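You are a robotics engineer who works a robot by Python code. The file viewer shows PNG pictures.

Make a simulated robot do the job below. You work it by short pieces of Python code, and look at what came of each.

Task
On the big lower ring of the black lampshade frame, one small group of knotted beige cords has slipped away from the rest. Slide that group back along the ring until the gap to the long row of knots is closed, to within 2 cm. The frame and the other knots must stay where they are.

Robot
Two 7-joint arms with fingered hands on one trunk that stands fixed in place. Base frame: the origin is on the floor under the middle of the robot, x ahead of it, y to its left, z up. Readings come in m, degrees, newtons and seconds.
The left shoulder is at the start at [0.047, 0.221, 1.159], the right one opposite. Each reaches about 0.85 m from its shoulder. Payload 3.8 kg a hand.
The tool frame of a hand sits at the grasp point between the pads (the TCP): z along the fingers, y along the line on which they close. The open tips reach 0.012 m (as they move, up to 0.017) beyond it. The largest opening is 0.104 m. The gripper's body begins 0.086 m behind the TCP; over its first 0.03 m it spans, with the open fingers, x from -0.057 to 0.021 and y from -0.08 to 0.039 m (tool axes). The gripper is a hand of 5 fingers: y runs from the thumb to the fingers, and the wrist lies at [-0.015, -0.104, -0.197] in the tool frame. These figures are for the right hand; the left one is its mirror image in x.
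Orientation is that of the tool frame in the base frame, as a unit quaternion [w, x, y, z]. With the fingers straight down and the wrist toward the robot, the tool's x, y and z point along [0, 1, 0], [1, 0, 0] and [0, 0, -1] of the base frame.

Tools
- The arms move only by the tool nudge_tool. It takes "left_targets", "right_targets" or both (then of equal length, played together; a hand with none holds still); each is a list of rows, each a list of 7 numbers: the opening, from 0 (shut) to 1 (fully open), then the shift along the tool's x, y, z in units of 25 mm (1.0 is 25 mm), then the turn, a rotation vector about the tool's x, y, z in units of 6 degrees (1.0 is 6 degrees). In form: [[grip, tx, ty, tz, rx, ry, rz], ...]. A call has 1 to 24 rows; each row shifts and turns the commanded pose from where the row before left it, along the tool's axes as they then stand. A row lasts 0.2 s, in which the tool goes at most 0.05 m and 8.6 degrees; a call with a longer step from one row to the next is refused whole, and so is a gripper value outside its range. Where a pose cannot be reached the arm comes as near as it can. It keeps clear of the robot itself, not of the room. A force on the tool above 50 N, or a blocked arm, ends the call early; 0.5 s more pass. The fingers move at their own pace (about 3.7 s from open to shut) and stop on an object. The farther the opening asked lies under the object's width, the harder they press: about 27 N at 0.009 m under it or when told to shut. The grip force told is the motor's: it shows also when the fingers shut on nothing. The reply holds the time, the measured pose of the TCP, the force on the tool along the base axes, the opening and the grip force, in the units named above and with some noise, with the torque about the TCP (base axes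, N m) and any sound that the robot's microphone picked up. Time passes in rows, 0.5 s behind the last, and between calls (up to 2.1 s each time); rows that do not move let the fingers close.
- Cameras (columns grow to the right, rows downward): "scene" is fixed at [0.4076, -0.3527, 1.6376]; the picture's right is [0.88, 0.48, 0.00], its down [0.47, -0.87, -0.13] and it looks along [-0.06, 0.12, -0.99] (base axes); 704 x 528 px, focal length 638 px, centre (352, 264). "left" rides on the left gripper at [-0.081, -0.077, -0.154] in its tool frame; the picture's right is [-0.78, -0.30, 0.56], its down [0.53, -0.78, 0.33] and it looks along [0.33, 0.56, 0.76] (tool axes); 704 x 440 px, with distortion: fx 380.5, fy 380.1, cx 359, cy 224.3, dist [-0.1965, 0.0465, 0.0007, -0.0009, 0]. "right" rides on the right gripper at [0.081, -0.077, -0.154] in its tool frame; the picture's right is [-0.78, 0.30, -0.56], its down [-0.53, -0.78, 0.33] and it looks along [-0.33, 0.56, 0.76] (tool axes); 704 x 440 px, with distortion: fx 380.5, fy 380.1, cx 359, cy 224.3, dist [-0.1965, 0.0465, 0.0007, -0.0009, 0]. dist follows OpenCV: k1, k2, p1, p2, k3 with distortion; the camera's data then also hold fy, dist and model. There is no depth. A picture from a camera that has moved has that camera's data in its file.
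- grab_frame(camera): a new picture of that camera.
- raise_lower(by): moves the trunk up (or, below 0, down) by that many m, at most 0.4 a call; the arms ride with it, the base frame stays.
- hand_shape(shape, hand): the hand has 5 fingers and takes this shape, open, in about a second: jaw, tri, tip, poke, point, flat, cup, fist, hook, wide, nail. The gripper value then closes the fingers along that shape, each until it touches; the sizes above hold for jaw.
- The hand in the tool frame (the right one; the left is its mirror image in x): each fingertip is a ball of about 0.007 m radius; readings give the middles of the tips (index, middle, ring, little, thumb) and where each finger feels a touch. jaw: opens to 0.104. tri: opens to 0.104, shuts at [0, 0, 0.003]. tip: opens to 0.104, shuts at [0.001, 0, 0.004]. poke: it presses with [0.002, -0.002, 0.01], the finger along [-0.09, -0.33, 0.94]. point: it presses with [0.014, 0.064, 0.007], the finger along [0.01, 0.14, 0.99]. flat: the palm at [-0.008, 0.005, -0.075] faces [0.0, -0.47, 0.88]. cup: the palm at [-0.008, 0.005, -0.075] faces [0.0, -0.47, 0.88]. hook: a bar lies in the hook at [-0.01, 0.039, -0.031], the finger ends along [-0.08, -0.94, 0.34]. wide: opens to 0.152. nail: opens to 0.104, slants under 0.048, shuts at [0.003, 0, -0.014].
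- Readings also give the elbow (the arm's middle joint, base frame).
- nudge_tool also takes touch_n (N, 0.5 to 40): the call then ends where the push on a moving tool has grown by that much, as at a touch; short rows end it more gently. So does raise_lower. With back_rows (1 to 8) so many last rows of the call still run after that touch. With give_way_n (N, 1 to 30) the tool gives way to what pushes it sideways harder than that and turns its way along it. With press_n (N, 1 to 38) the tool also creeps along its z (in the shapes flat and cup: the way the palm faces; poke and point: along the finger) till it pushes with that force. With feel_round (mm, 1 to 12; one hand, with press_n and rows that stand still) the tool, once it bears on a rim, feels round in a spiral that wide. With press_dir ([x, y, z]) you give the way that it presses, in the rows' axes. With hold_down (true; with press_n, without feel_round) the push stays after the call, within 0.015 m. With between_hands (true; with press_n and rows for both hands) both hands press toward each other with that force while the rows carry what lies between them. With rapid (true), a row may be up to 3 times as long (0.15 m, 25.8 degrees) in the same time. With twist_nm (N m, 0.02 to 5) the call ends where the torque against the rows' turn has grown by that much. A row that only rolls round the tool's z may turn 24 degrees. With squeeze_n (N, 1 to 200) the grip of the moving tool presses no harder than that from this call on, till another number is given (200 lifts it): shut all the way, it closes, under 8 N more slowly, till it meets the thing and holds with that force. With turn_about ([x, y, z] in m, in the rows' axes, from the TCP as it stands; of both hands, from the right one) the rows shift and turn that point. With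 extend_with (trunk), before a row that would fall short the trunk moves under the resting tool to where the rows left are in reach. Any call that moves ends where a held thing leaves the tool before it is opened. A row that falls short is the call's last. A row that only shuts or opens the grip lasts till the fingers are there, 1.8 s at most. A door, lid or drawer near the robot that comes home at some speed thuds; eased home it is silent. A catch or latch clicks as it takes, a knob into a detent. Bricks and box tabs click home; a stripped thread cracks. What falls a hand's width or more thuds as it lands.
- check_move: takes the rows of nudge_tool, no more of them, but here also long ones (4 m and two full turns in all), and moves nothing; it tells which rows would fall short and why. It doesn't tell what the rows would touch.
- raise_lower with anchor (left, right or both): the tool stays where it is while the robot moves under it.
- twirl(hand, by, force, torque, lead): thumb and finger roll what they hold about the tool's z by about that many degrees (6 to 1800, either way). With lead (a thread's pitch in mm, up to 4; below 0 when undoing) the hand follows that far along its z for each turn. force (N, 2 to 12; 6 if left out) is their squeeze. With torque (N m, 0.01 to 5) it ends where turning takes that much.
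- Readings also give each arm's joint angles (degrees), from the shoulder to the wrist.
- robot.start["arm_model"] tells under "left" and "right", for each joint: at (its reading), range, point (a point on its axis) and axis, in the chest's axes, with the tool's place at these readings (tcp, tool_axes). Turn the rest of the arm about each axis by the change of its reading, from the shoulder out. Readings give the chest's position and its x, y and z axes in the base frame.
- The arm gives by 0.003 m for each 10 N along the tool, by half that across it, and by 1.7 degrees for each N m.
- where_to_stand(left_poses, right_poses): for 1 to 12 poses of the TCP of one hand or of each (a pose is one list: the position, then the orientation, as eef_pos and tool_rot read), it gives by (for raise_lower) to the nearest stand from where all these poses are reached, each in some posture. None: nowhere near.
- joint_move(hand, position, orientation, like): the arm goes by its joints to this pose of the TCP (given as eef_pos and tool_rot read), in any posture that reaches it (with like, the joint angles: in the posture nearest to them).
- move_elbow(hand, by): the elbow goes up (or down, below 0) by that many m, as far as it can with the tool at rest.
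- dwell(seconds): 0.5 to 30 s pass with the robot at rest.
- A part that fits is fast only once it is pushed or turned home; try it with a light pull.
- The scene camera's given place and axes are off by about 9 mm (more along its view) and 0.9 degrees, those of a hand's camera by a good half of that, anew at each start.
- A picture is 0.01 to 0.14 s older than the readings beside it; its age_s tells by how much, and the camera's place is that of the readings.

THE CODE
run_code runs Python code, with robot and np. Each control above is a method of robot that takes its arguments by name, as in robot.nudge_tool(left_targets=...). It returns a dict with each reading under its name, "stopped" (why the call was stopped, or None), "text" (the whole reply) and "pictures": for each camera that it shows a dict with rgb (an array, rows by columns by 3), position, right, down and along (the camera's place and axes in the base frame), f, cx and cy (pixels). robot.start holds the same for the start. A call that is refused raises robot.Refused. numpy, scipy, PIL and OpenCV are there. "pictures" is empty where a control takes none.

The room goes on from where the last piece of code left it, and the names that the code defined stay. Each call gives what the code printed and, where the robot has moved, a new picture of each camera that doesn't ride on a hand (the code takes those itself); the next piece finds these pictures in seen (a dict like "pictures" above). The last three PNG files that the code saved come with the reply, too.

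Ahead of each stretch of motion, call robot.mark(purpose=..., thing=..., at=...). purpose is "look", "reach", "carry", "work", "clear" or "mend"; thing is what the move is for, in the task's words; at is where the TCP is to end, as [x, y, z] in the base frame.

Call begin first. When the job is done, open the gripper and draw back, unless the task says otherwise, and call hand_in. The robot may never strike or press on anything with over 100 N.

Request:
begin()

```text
The code runs in /workdir/runs/start0.
time_s: 0.0
left_eef_pos: [0.4901, -0.0866, 1.0603]
left_tool_rot: [0.001, 0.708, 0.706, 0.0]
left_contact_force: [-0.9, 0.6, 0.4]
left_ft_torque: [0.01, 0.0, -0.01]
left_grip_width: 0.1034
left_grip_force: 0.0
left_shape: jaw
left_fingertips: [[-0.0056, 0.0579, 0.0029], [0.011, 0.0589, 0.0033], [0.0282, 0.0597, -0.0002], [0.0433, 0.0566, -0.0189], [-0.0008, -0.0591, 0.0022]]
left_joint angles: [105.0, 11.4, -81.7, 96.6, -118.4, 94.9, -98.2]
left_elbow: [0.3358, 0.2534, 1.2]
right_eef_pos: [0.3375, -0.3913, 0.9789]
right_tool_rot: [0.0, 0.707, 0.707, 0.0]
right_contact_force: [1.0, -0.1, 0.2]
right_ft_torque: [0.01, -0.03, -0.02]
right_grip_width: 0.1038
right_grip_force: 0.0
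right_shape: jaw
right_fingertips: [[0.0062, 0.0569, 0.0037], [-0.0107, 0.06, 0.0033], [-0.0279, 0.0594, 0.0001], [-0.043, 0.057, -0.0186], [0.0009, -0.0587, 0.0019]]
right_joint angles: [-15.5, 41.1, 50.2, 141.2, 61.8, -96.1, 8.6]
right_elbow: [-0.0175, -0.4283, 0.9626]
trunk travel left (down, up): [-0.236, 0.22]
chest position: [0.0068, 0.0005, 1.164]
chest axes: [[0.9918, -0.0004, -0.1278], [0.0004, 1.0, 0.0001], [0.1278, -0.0002, 0.9918]]
at 0 s; pictures: scene
```

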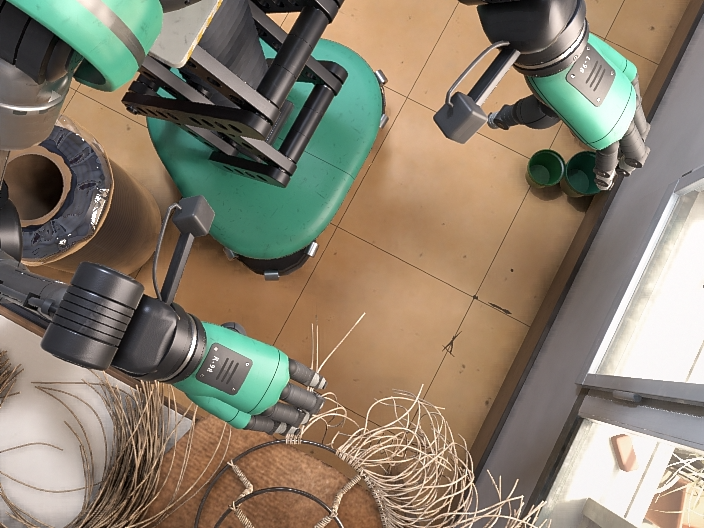

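```python
from PIL import Image
import cv2
print(robot.start.keys())
P={}
for c in ['scene','left','right']:
    r=robot.grab_frame(camera=c)
    p=r['pictures'][c]; P[c]=p
    print(c,{k:v for k,v in p.items() if k!='rgb'})
    if c!='scene': Image.fromarray(p['rgb']).resize((1408,880),Image.LANCZOS).save(c+'.png')
Image.fromarray(P['scene']['rgb']).crop((160,300,560,528)).resize((1600,912),Image.LANCZOS).save('sc.png')
print(robot.start['arm_model'])
```

```text
dict_keys(['stopped', 'text', 'time_s', 'left_eef_pos', 'left_tool_rot', 'left_contact_force', 'left_ft_torque', 'left_grip_width', 'left_grip_force', 'left_shape', 'left_fingertips', 'left_joint angles', 'left_elbow', 'right_eef_pos', 'right_tool_rot', 'right_contact_force', 'right_ft_torque', 'right_grip_width', 'right_grip_force', 'right_shape', 'right_fingertips', 'right_joint angles', 'right_elbow', 'trunk travel left (down, up)', 'chest position', 'chest axes', 'pictures', 'arm_model'])
scene {'position': array([ 0.4076, -0.3527,  1.6376]), 'right': array([0.8789, 0.477 , 0.    ]), 'down': array([ 0.4727, -0.8709, -0.1345]), 'along': array([-0.0642,  0.1182, -0.9909]), 'f': 637.7, 'cx': 352.0, 'cy': 264.0, 'age_s': 0.027}
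left {'position': array([ 0.4133, -0.1681,  1.2142]), 'right': array([-0.2972, -0.7756, -0.5568]), 'down': array([-0.776 ,  0.5359, -0.3325]), 'along': array([ 0.5564,  0.3332, -0.7612]), 'f': 380.5, 'cx': 359.0, 'cy': 224.3, 'fy': 380.1, 'dist': array([-0.1965,  0.0465,  0.0007, -0.0009,  0.    ]), 'model': 'radial', 'age_s': 0.056}
right {'position': array([ 0.262 , -0.3111,  1.1337]), 'right': array([ 0.2972, -0.7757,  0.5569]), 'down': array([-0.7771, -0.5353, -0.3309]), 'along': array([ 0.5548, -0.3345, -0.7618]), 'f': 380.5, 'cx': 359.0, 'cy': 224.3, 'fy': 380.1, 'dist': array([-0.1965,  0.0465,  0.0007, -0.0009,  0.    ]), 'model': 'radial', 'age_s': 0.053}
{'left': {'at': [104.98, 11.41, -81.65, 96.62, -118.39, 94.89, -98.22], 'range': [[-66.0, 170.0], [-23.0, 147.0], [-147.0, 147.0], [2.0, 144.0], [-164.0, 164.0], [-115.0, 115.0], [-172.0, 172.0]], 'point': [[0.0397, 0.1522, 0.0002], [0.0397, 0.2212, 0.0002], [0.1227, 0.2386, 0.0224], [0.3207, 0.2503, 0.0799], [0.3534, 0.1493, 0.1049], [0.3626, -0.0706, 0.1406], [0.4011, -0.0707, 0.1013]], 'axis': [[0.0, -1.0, 0.0001], [-0.2587, 0.0001, 0.966], [-0.9469, -0.1978, -0.2536], [0.2837, -0.1424, -0.9483], [-0.0413, 0.9862, -0.1605], [0.7079, 0.1422, 0.6918], [-0.699, 0.0007, 0.7151]], 'slides': [False, False, False, False, False, False, False], 'tcp': [0.4914, -0.0858, -0.0416], 'tool_axes': [[0.001, 1.0, 0.0], [0.9918, -0.001, 0.1279], [0.1279, -0.0001, -0.9918]]}, 'right': {'at': [-15.54, 41.13, 50.24, 141.15, 61.76, -96.13, 8.63], 'range': [[-66.0, 170.0], [-23.0, 147.0], [-147.0, 147.0], [2.0, 144.0], [-164.0, 164.0], [-115.0, 115.0], [-172.0, 172.0]], 'point': [[0.0397, -0.152, 0.0003], [0.0397, -0.221, 0.0003], [0.0221, -0.2786, -0.0633], [0.0031, -0.4302, -0.2023], [0.0826, -0.4401, -0.1284], [0.2228, -0.4068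, 0.0419], [0.2612, -0.4069, 0.0026]], 'axis': [[0.0, -1.0, 0.0001], [-0.9635, 0.0, 0.2677], [-0.2017, -0.6578, -0.7257], [-0.6281, -0.4817, 0.6111], [0.6285, 0.1491, 0.7634], [0.107, -0.9887, 0.105], [0.699, -0.0004, -0.7152]], 'slides': [False, False, False, False, False, False, False], 'tcp': [0.3516, -0.3919, -0.1404], 'tool_axes': [[0.0004, 1.0, -0.0001], [0.9918, -0.0003, 0.1278], [0.1278, -0.0002, -0.9918]]}}
at 0 s; pictures: left.png, right.png, sc.png
```

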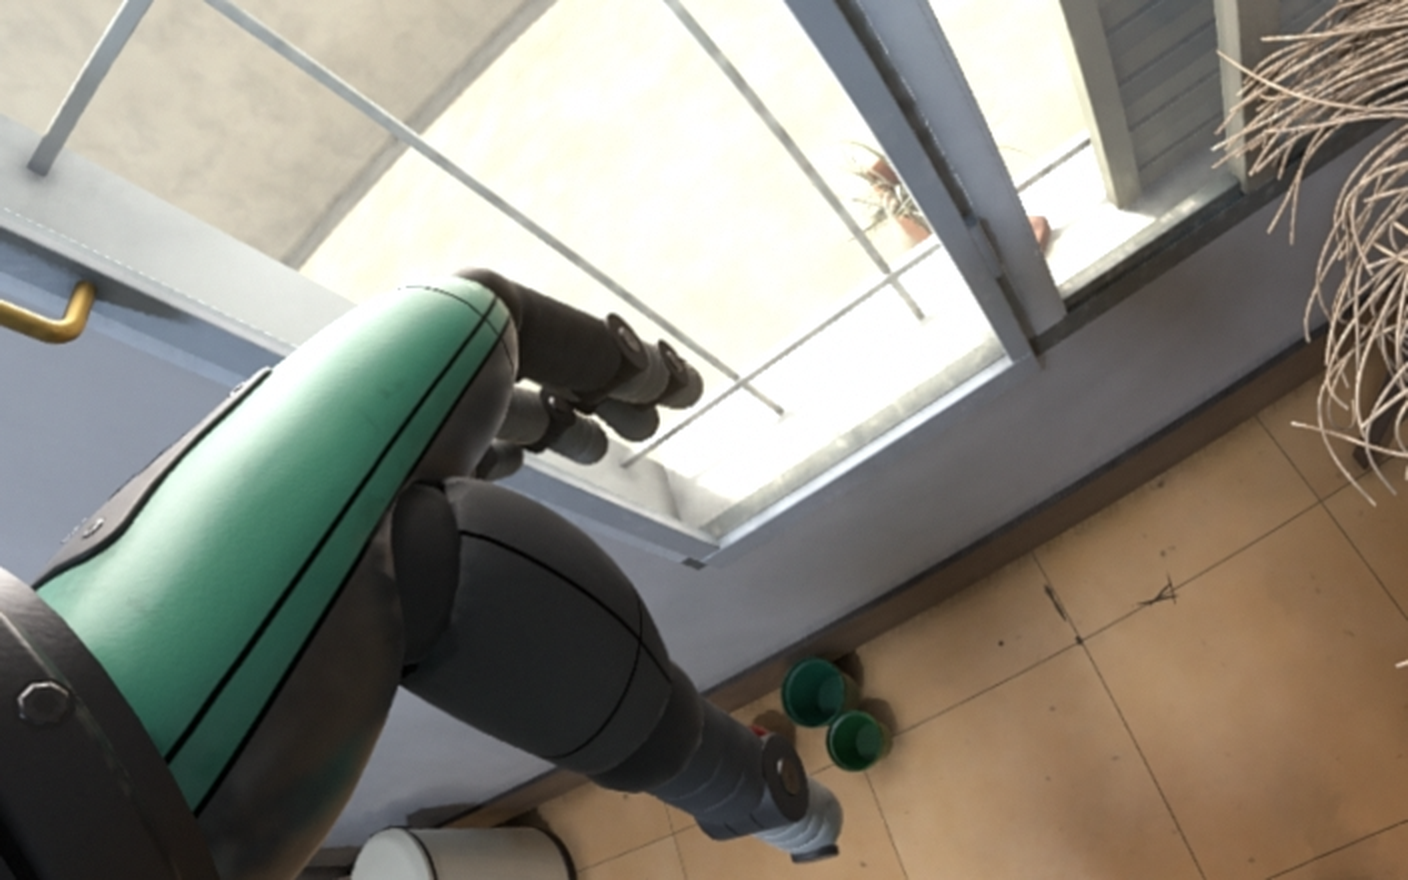

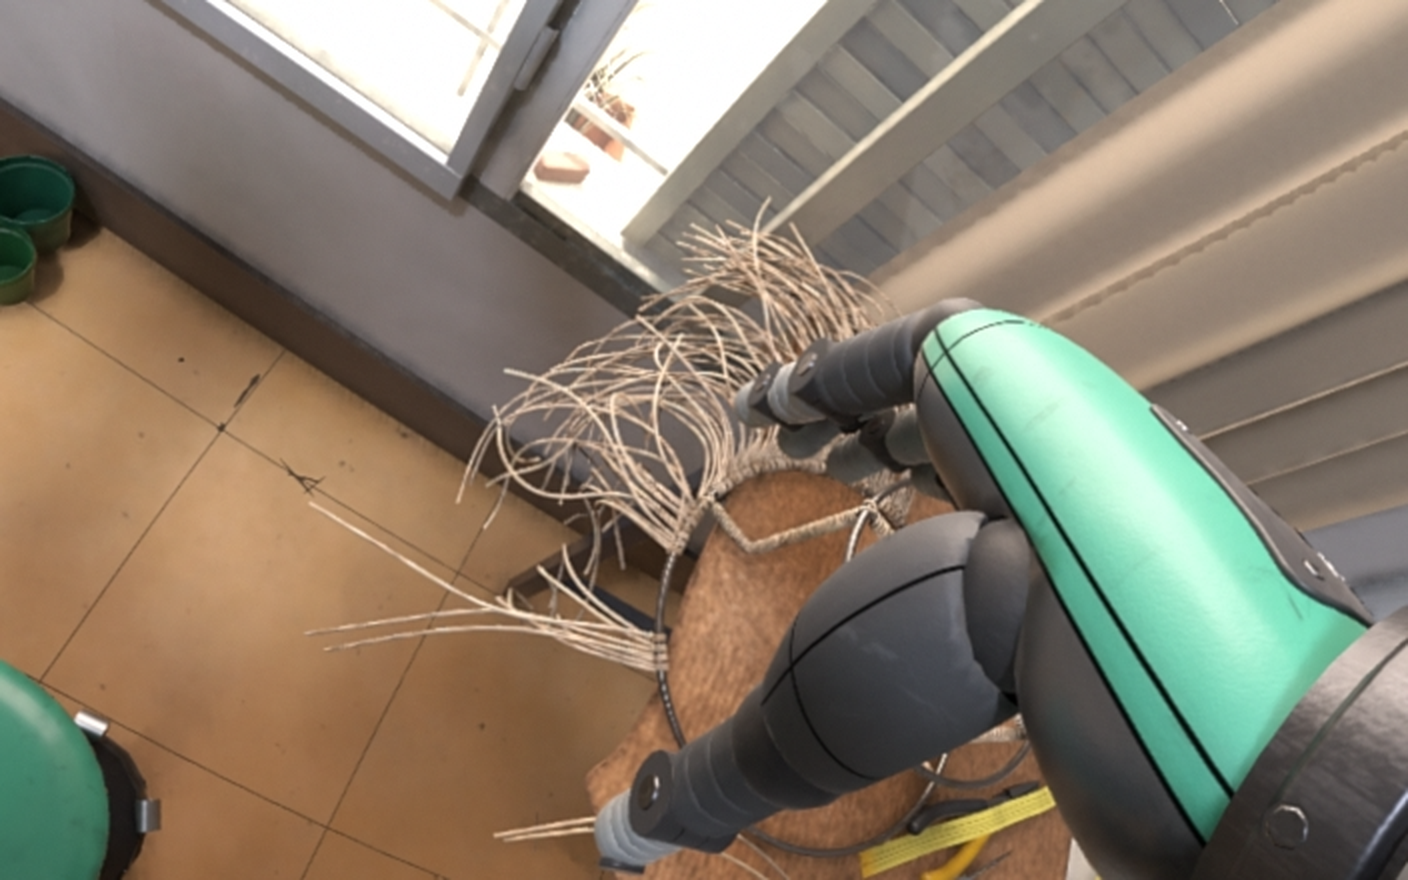

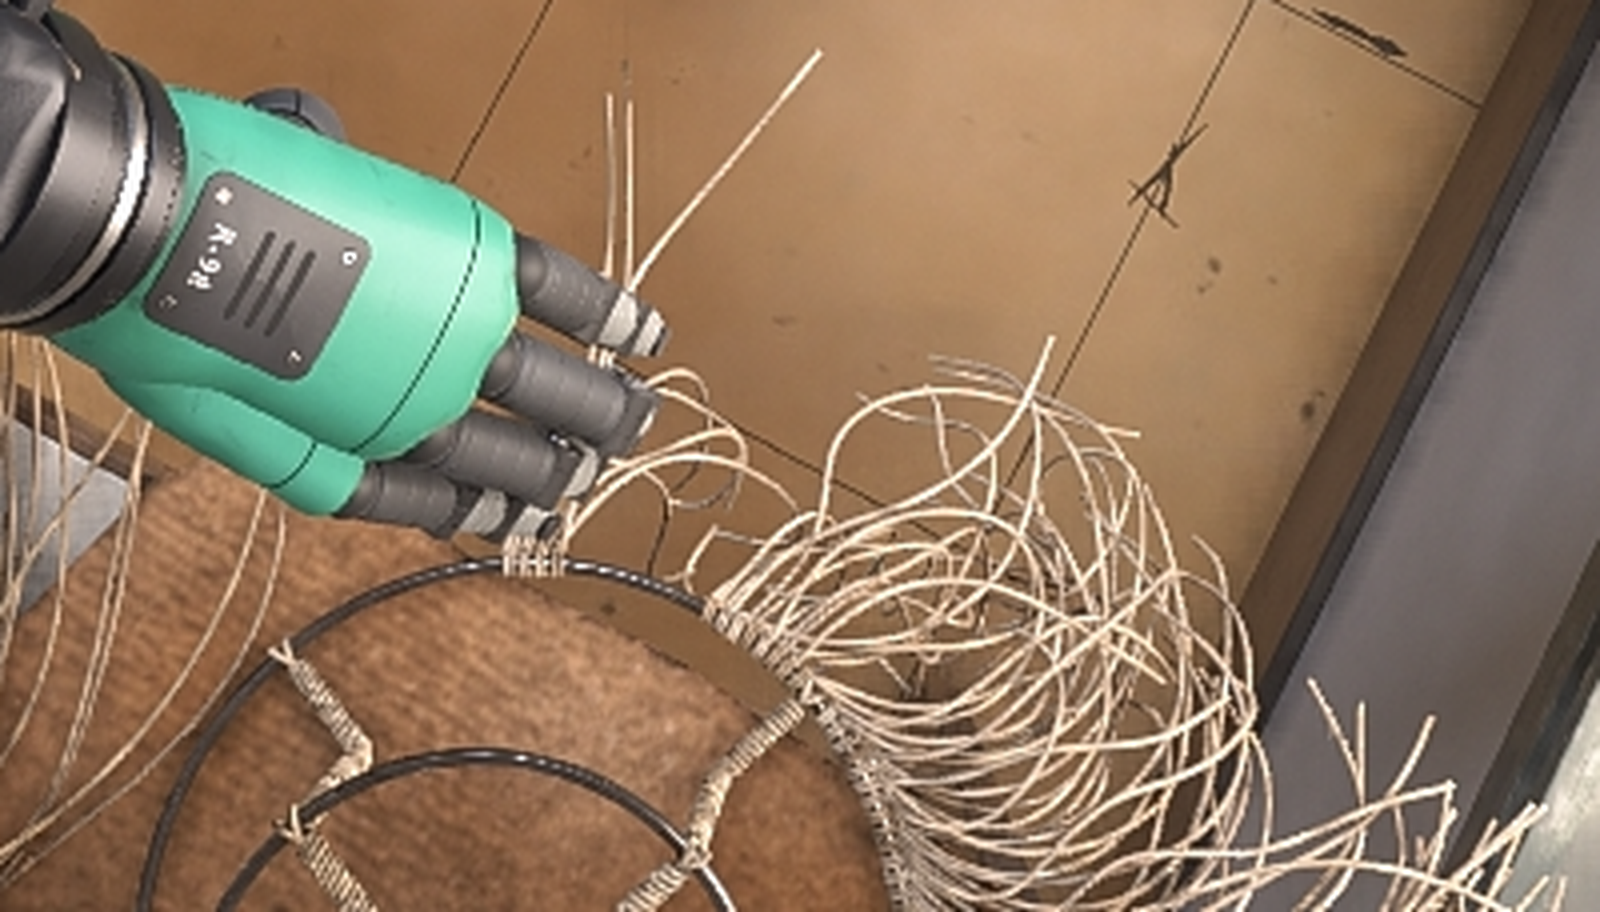

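```python
from scipy.spatial.transform import Rotation as Rot
def ray(p,u,v):
    K=np.array([[p['f'],0,p['cx']],[0,p.get('fy',p['f']),p['cy']],[0,0,1]])
    d=p.get('dist',np.zeros(5))
    xy=cv2.undistortPointsIter(np.array([[[u,v]]],float),K,np.array(d,float),None,None,(cv2.TERM_CRITERIA_COUNT|cv2.TERM_CRITERIA_EPS,100,1e-10))[0,0] if hasattr(cv2,'undistortPointsIter') else cv2.undistortPoints(np.array([[[u,v]]],float),K,np.array(d,float))[0,0]
    r=p['right']*xy[0]+p['down']*xy[1]+p['along']
    return np.array(p['position']),r/np.linalg.norm(r)
def proj(p,X):
    X=np.atleast_2d(X)-p['position']
    z=X@p['along']; x=X@p['right']/z; y=X@p['down']/z
    k1,k2,p1,p2,k3=p.get('dist',np.zeros(5))
    r2=x*x+y*y; s=1+k1*r2+k2*r2**2+k3*r2**3
    xd=x*s+2*p1*x*y+p2*(r2+2*x*x); yd=y*s+p1*(r2+2*y*y)+2*p2*x*y
    return np.c_[p['f']*xd+p['cx'],p.get('fy',p['f'])*yd+p['cy']]
def tri(*rs):
    A=np.zeros((3,3));b=np.zeros(3)
    for o,d in rs:
        M=np.eye(3)-np.outer(d,d);A+=M;b+=M@o
    X=np.linalg.solve(A,b)
    return X,[float(np.linalg.norm(np.cross(X-o,d))) for o,d in rs]
def onz(p,u,v,z):
    o,d=ray(p,u,v); return o+d*(z-o[2])/d[2]
from PIL import ImageDraw
def zoom(p,box,s,name,pts=None,grid=10,lines=None):
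    im=Image.fromarray(p['rgb']).crop(box).resize(((box[2]-box[0])*s,(box[3]-box[1])*s),Image.BICUBIC)
    d=ImageDraw.Draw(im)
    if grid:
        for u in range((box[0]//grid+1)*grid,box[2],grid):
            x=(u+.5-box[0])*s; d.line([x,0,x,8],fill='yellow'); d.text((x+2,8),str(u),fill='yellow')
        for v in range((box[1]//grid+1)*grid,box[3],grid):
            y=(v+.5-box[1])*s; d.line([0,y,8,y],fill='yellow'); d.text((10,y-5),str(v),fill='yellow')
    if pts is not None:
        for q in pts:
            x=(q[0]+.5-box[0])*s;y=(q[1]+.5-box[1])*s
            d.ellipse([x-2,y-2,x+2,y+2],fill='cyan')
    im.save(name)
zoom(P['scene'],(180,400,400,528),7,'a.png')
zoom(P['right'],(290,200,550,440),5,'b.png')
print(tri(ray(P['scene'],293.5,441),ray(P['right'],330,325)))
print(tri(ray(P['scene'],337,451),ray(P['right'],336,275)))
```

```text
(array([ 0.39832192, -0.4939677 ,  0.75011145]), [0.003950084384546768, 0.003950084384547002])
(array([ 0.45561649, -0.47663624,  0.75443442]), [0.0037899610949388546, 0.0037899610949389618])
at 0 s; pictures: a.png, b.png
```

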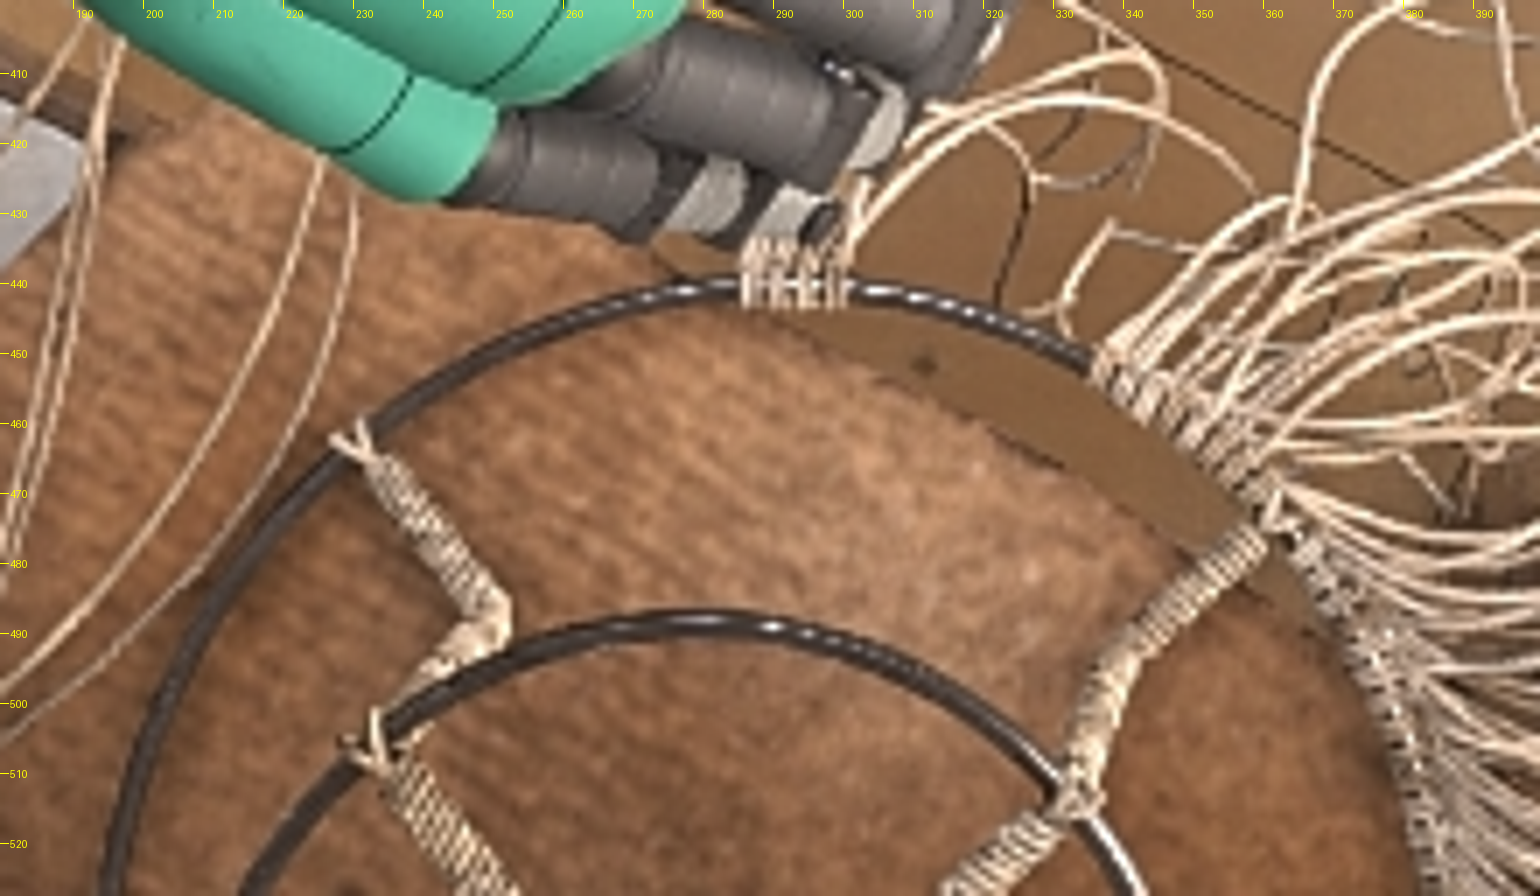

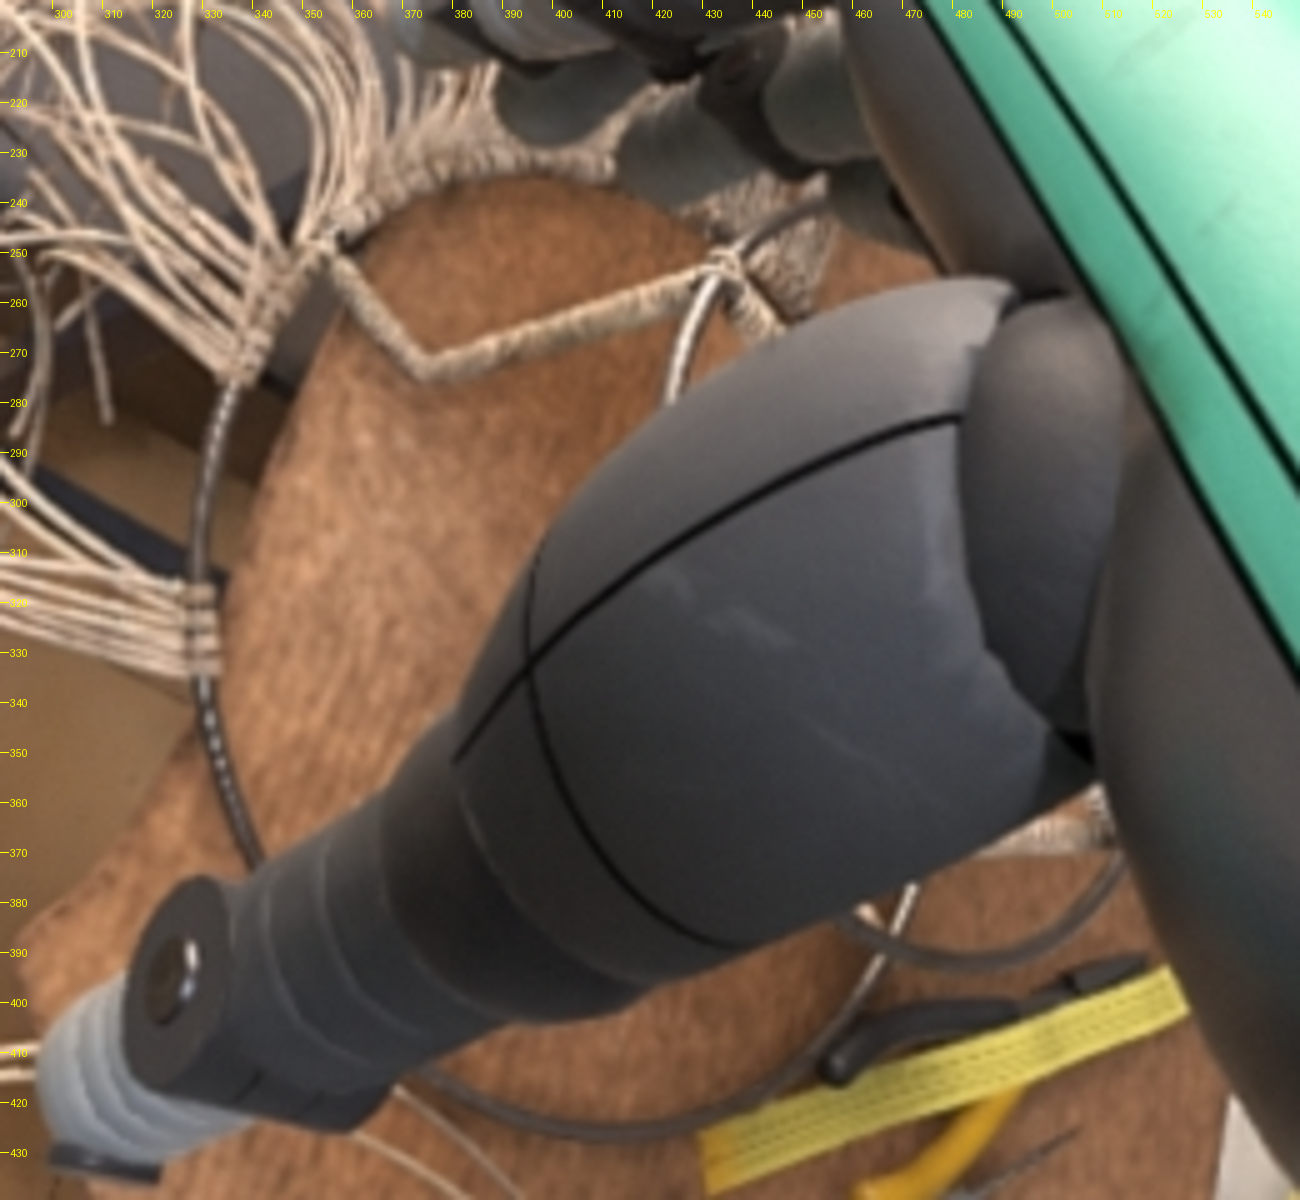

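```python
S,R=P['scene'],P['right']
for n,a,b in [('grpL',(285.5,441),(330,334.5)),('grpR',(300.5,441),(329.5,316.5)),('rowend',(336,452),(336.5,276)),('strutbase',(361,473),(353,249)),('bend',(341,495),(374,273)),('top',(333,514),(434,253)),('cordtip1',(365,312.5),(155,252)),('cordtip2',(312.5,323.5),(163,324.5)),('cordtip3',(317.5,325),(153,316.5)),('floor x',(451,346),(152,240)),('tile',(475,296.5),(110.5,214))]:
    X,e=tri(ray(S,*a),ray(R,*b));print(n,X.round(4),np.round(e,4))
sp=np.array([(195.5,526),(200,505),(210,486),(220,472),(235,458),(250,449),(265,443.5),(280,441),(293,440.7),(305,441.3),(320,444.5),(335,451),(360,473),(375,495),(383,520)])
rp=np.array([(336,277),(332,290),(329.5,305),(329.5,325),(331,342),(335,357),(341,372),(380,417),(400,424.5),(415,426),(430,424),(445,417),(460,401),(470,383),(372,236),(390,232),(405,233)])
from scipy.optimize import least_squares
def fitc(X):
    r=least_squares(lambda q:np.linalg.norm(X[:,:2]-q[:2],axis=1)-q[2],[.45,-.6,.13]);return r.x,np.abs(r.fun).max()
for z in [.70,.72,.74,.75,.76,.78]:
    print(z,fitc(np.array([onz(S,*q,z) for q in sp])),fitc(np.array([onz(R,*q,z) for q in rp])))
# fingertip check
def T(r,h):
    q=r[h+'_tool_rot'];return np.array(r[h+'_eef_pos']),Rot.from_quat([q[1],q[2],q[3],q[0]]).as_matrix()
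tips=[]
for h in ['left','right']:
    p,M=T(robot.start,h); tips+=list(p+np.array(robot.start[h+'_fingertips'])@M.T)
tips=np.array(tips)
zoom(S,(0,0,704,528),2,'a.png',pts=proj(S,tips),grid=50)
zoom(R,(0,0,704,440),2,'b.png',pts=proj(R,tips[5:]),grid=50)
```

```text
grpL [ 0.389  -0.4995  0.7475] [0.0042 0.0042]
grpR [ 0.4066 -0.4891  0.7515] [0.004 0.004]
rowend [ 0.4552 -0.4784  0.7534] [0.004 0.004]
strutbase [ 0.4976 -0.4851  0.757 ] [0.0047 0.0047]
bend [ 0.4875 -0.525   0.7531] [0.0031 0.0031]
top [ 0.4803 -0.5251  0.8651] [0.0041 0.0041]
cordtip1 [ 0.3977 -0.2885  0.6732] [0.0048 0.0048]
cordtip2 [ 0.3343 -0.3406  0.6348] [0.0049 0.0049]
cordtip3 [ 0.3408 -0.3323  0.6084] [0.0112 0.0112]
floor x [ 0.6247 -0.2193 -0.0077] [0.0024 0.0024]
tile [ 0.6179 -0.0822  0.0148] [0.0009 0.0009]
0.7 (array([ 0.45436094, -0.62338906,  0.13350745]), np.float64(0.0009683123186828013)) (array([ 0.48314316, -0.64623857,  0.14797288]), np.float64(0.0016478774296927456))
0.72 (array([ 0.45336348, -0.61761498,  0.1306596 ]), np.float64(0.000947656224357607)) (array([ 0.47294519, -0.63078371,  0.14114913]), np.float64(0.0015718857682431031))
0.74 (array([ 0.45236602, -0.61184089,  0.12781174]), np.float64(0.0009270019284881026)) (array([ 0.46274721, -0.61532886,  0.13432539]), np.float64(0.0014958941503362133))
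0.75 (array([ 0.45186729, -0.60895385,  0.12638781]), np.float64(0.0009166744967447626)) (array([ 0.45764822, -0.60760143,  0.13091352]), np.float64(0.0014578992021836434))
0.76 (array([ 0.45136856, -0.60606681,  0.12496388]), np.float64(0.0009063469639869065)) (array([ 0.45254923, -0.599874  ,  0.12750165]), np.float64(0.001419902545007179))
0.78 (array([ 0.4503711 , -0.60029272,  0.12211603]), np.float64(0.0008856919109232059)) (array([ 0.44235125, -0.58441914,  0.1206779 ]), np.float64(0.001343911000071224))
at 0 s; pictures: a.png, b.png
```

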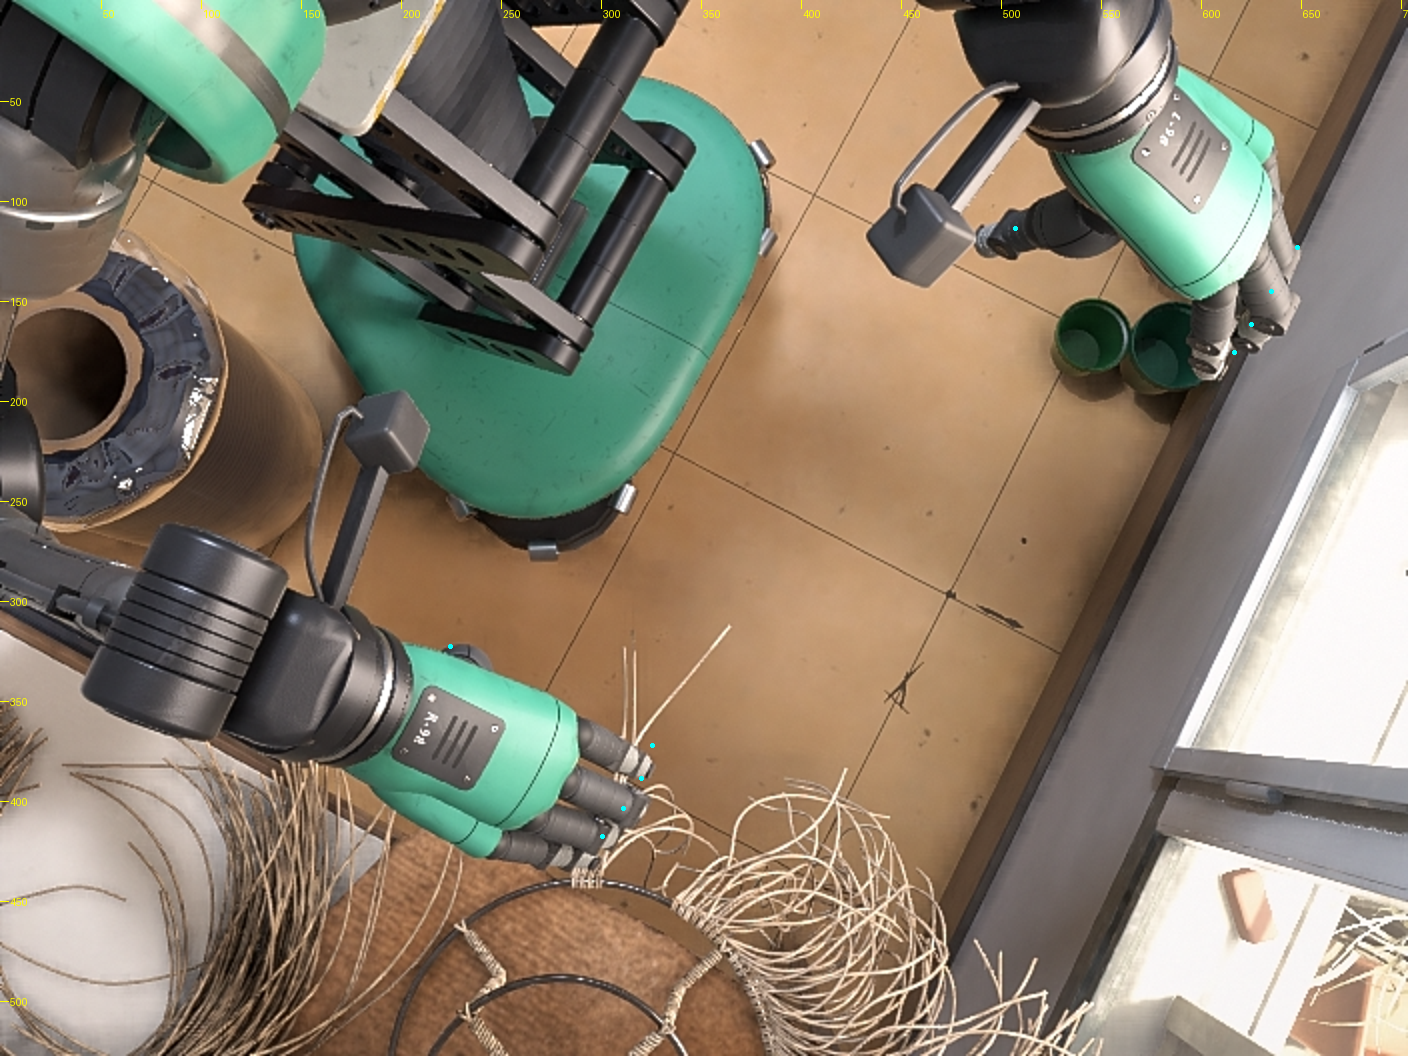

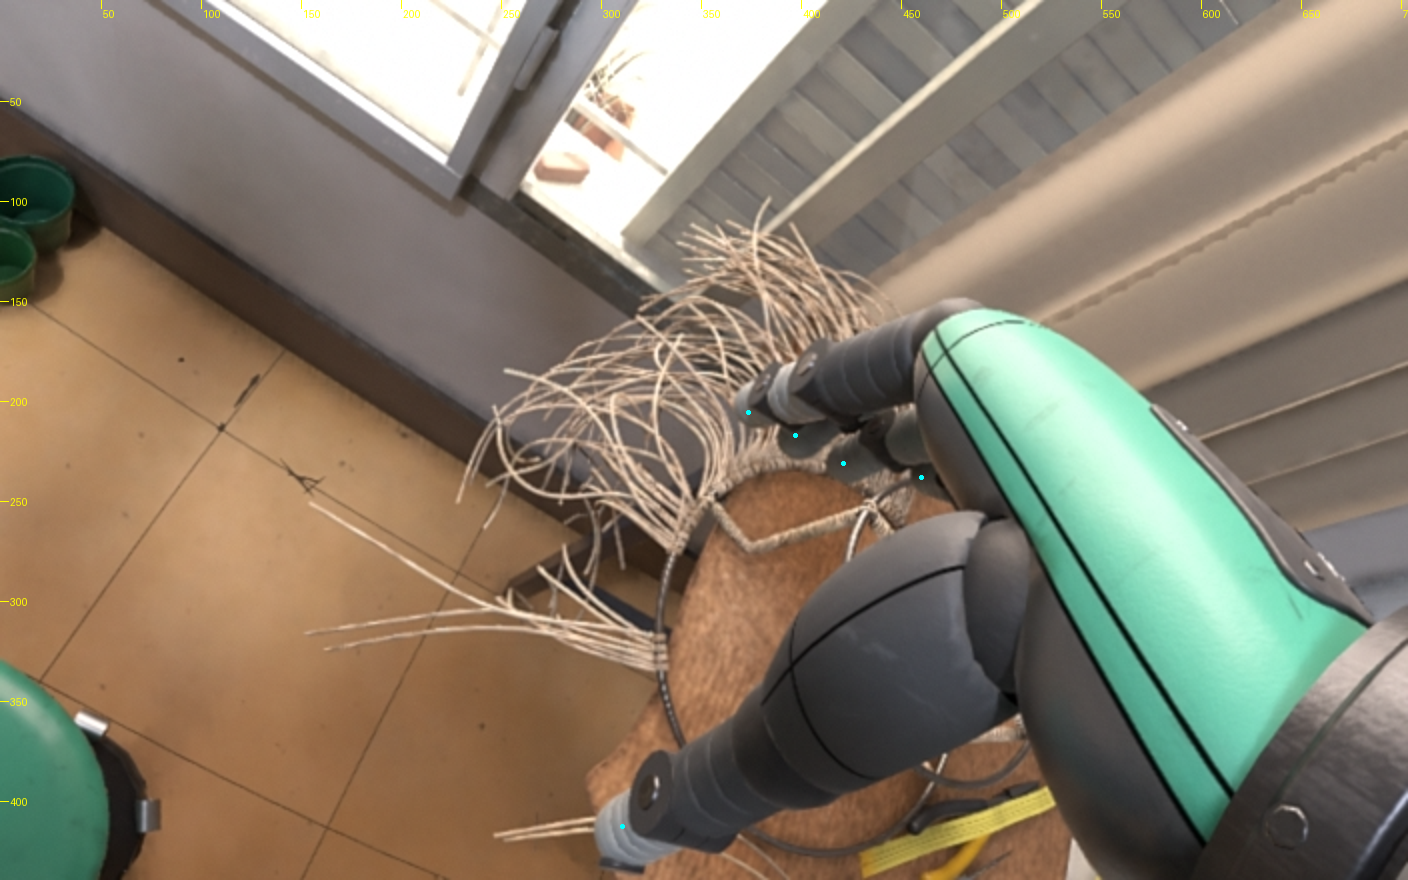

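```python
def avg(c,n=6):
    ps=[robot.grab_frame(camera=c) for i in range(n)]
    p=dict(ps[-1]['pictures'][c])
    p['rgb']=np.mean([q['pictures'][c]['rgb'].astype(float) for q in ps],0).round().astype(np.uint8)
    for k in ['position','right','down','along']: p[k]=np.mean([q['pictures'][c][k] for q in ps],0)
    return p
S0=avg('scene');R0=avg('right');L0=avg('left')
zoom(R0,(230,240,380,360),10,'a.png')
zoom(S0,(470,90,670,210),7,'b.png')
zoom(S0,(170,300,380,460),7,'c.png')
def quat(M):
    q=Rot.from_matrix(M).as_quat();return [float(q[3]),float(q[0]),float(q[1]),float(q[2])]
M0=np.array([[0,1,0],[1,0,0],[0,0,-1.]]).T
def ori(yaw,tilt=0,roll=0):
    # tilt>0: fingers swing toward tool +y (wrist lower)
    return Rot.from_euler('z',yaw,degrees=True).as_matrix()@M0@Rot.from_euler('x',-tilt,degrees=True).as_matrix()@Rot.from_euler('y',roll,degrees=True).as_matrix()
print(ori(0,20))
for yaw,t in [(-60,30),(-60,60),(-90,45)]:
    print('left',yaw,t,robot.where_to_stand(left_poses=[[0.48,-0.52,0.865]+quat(ori(yaw,t))])['text'])
for yaw,t in [(-63,0),(-63,20),(26,0),(0,20),(-30,20)]:
    print('right',yaw,t,robot.where_to_stand(right_poses=[[0.398,-0.492,0.76]+quat(ori(yaw,t)),[0.445,-0.478,0.76]+quat(ori(yaw-22,t))])['text'])
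```

```text
[[ 0.          0.93969262  0.34202014]
 [ 1.          0.          0.        ]
 [ 0.          0.34202014 -0.93969262]]
left -60 30 by: None
left -60 60 by: None
left -90 45 by: None
right -63 0 by: 0.0
right -63 20 by: 0.0
right 26 0 by: 0.0
right 0 20 by: 0.0
right -30 20 by: 0.0
at 0 s; pictures: scene, a.png, b.png, c.png
```

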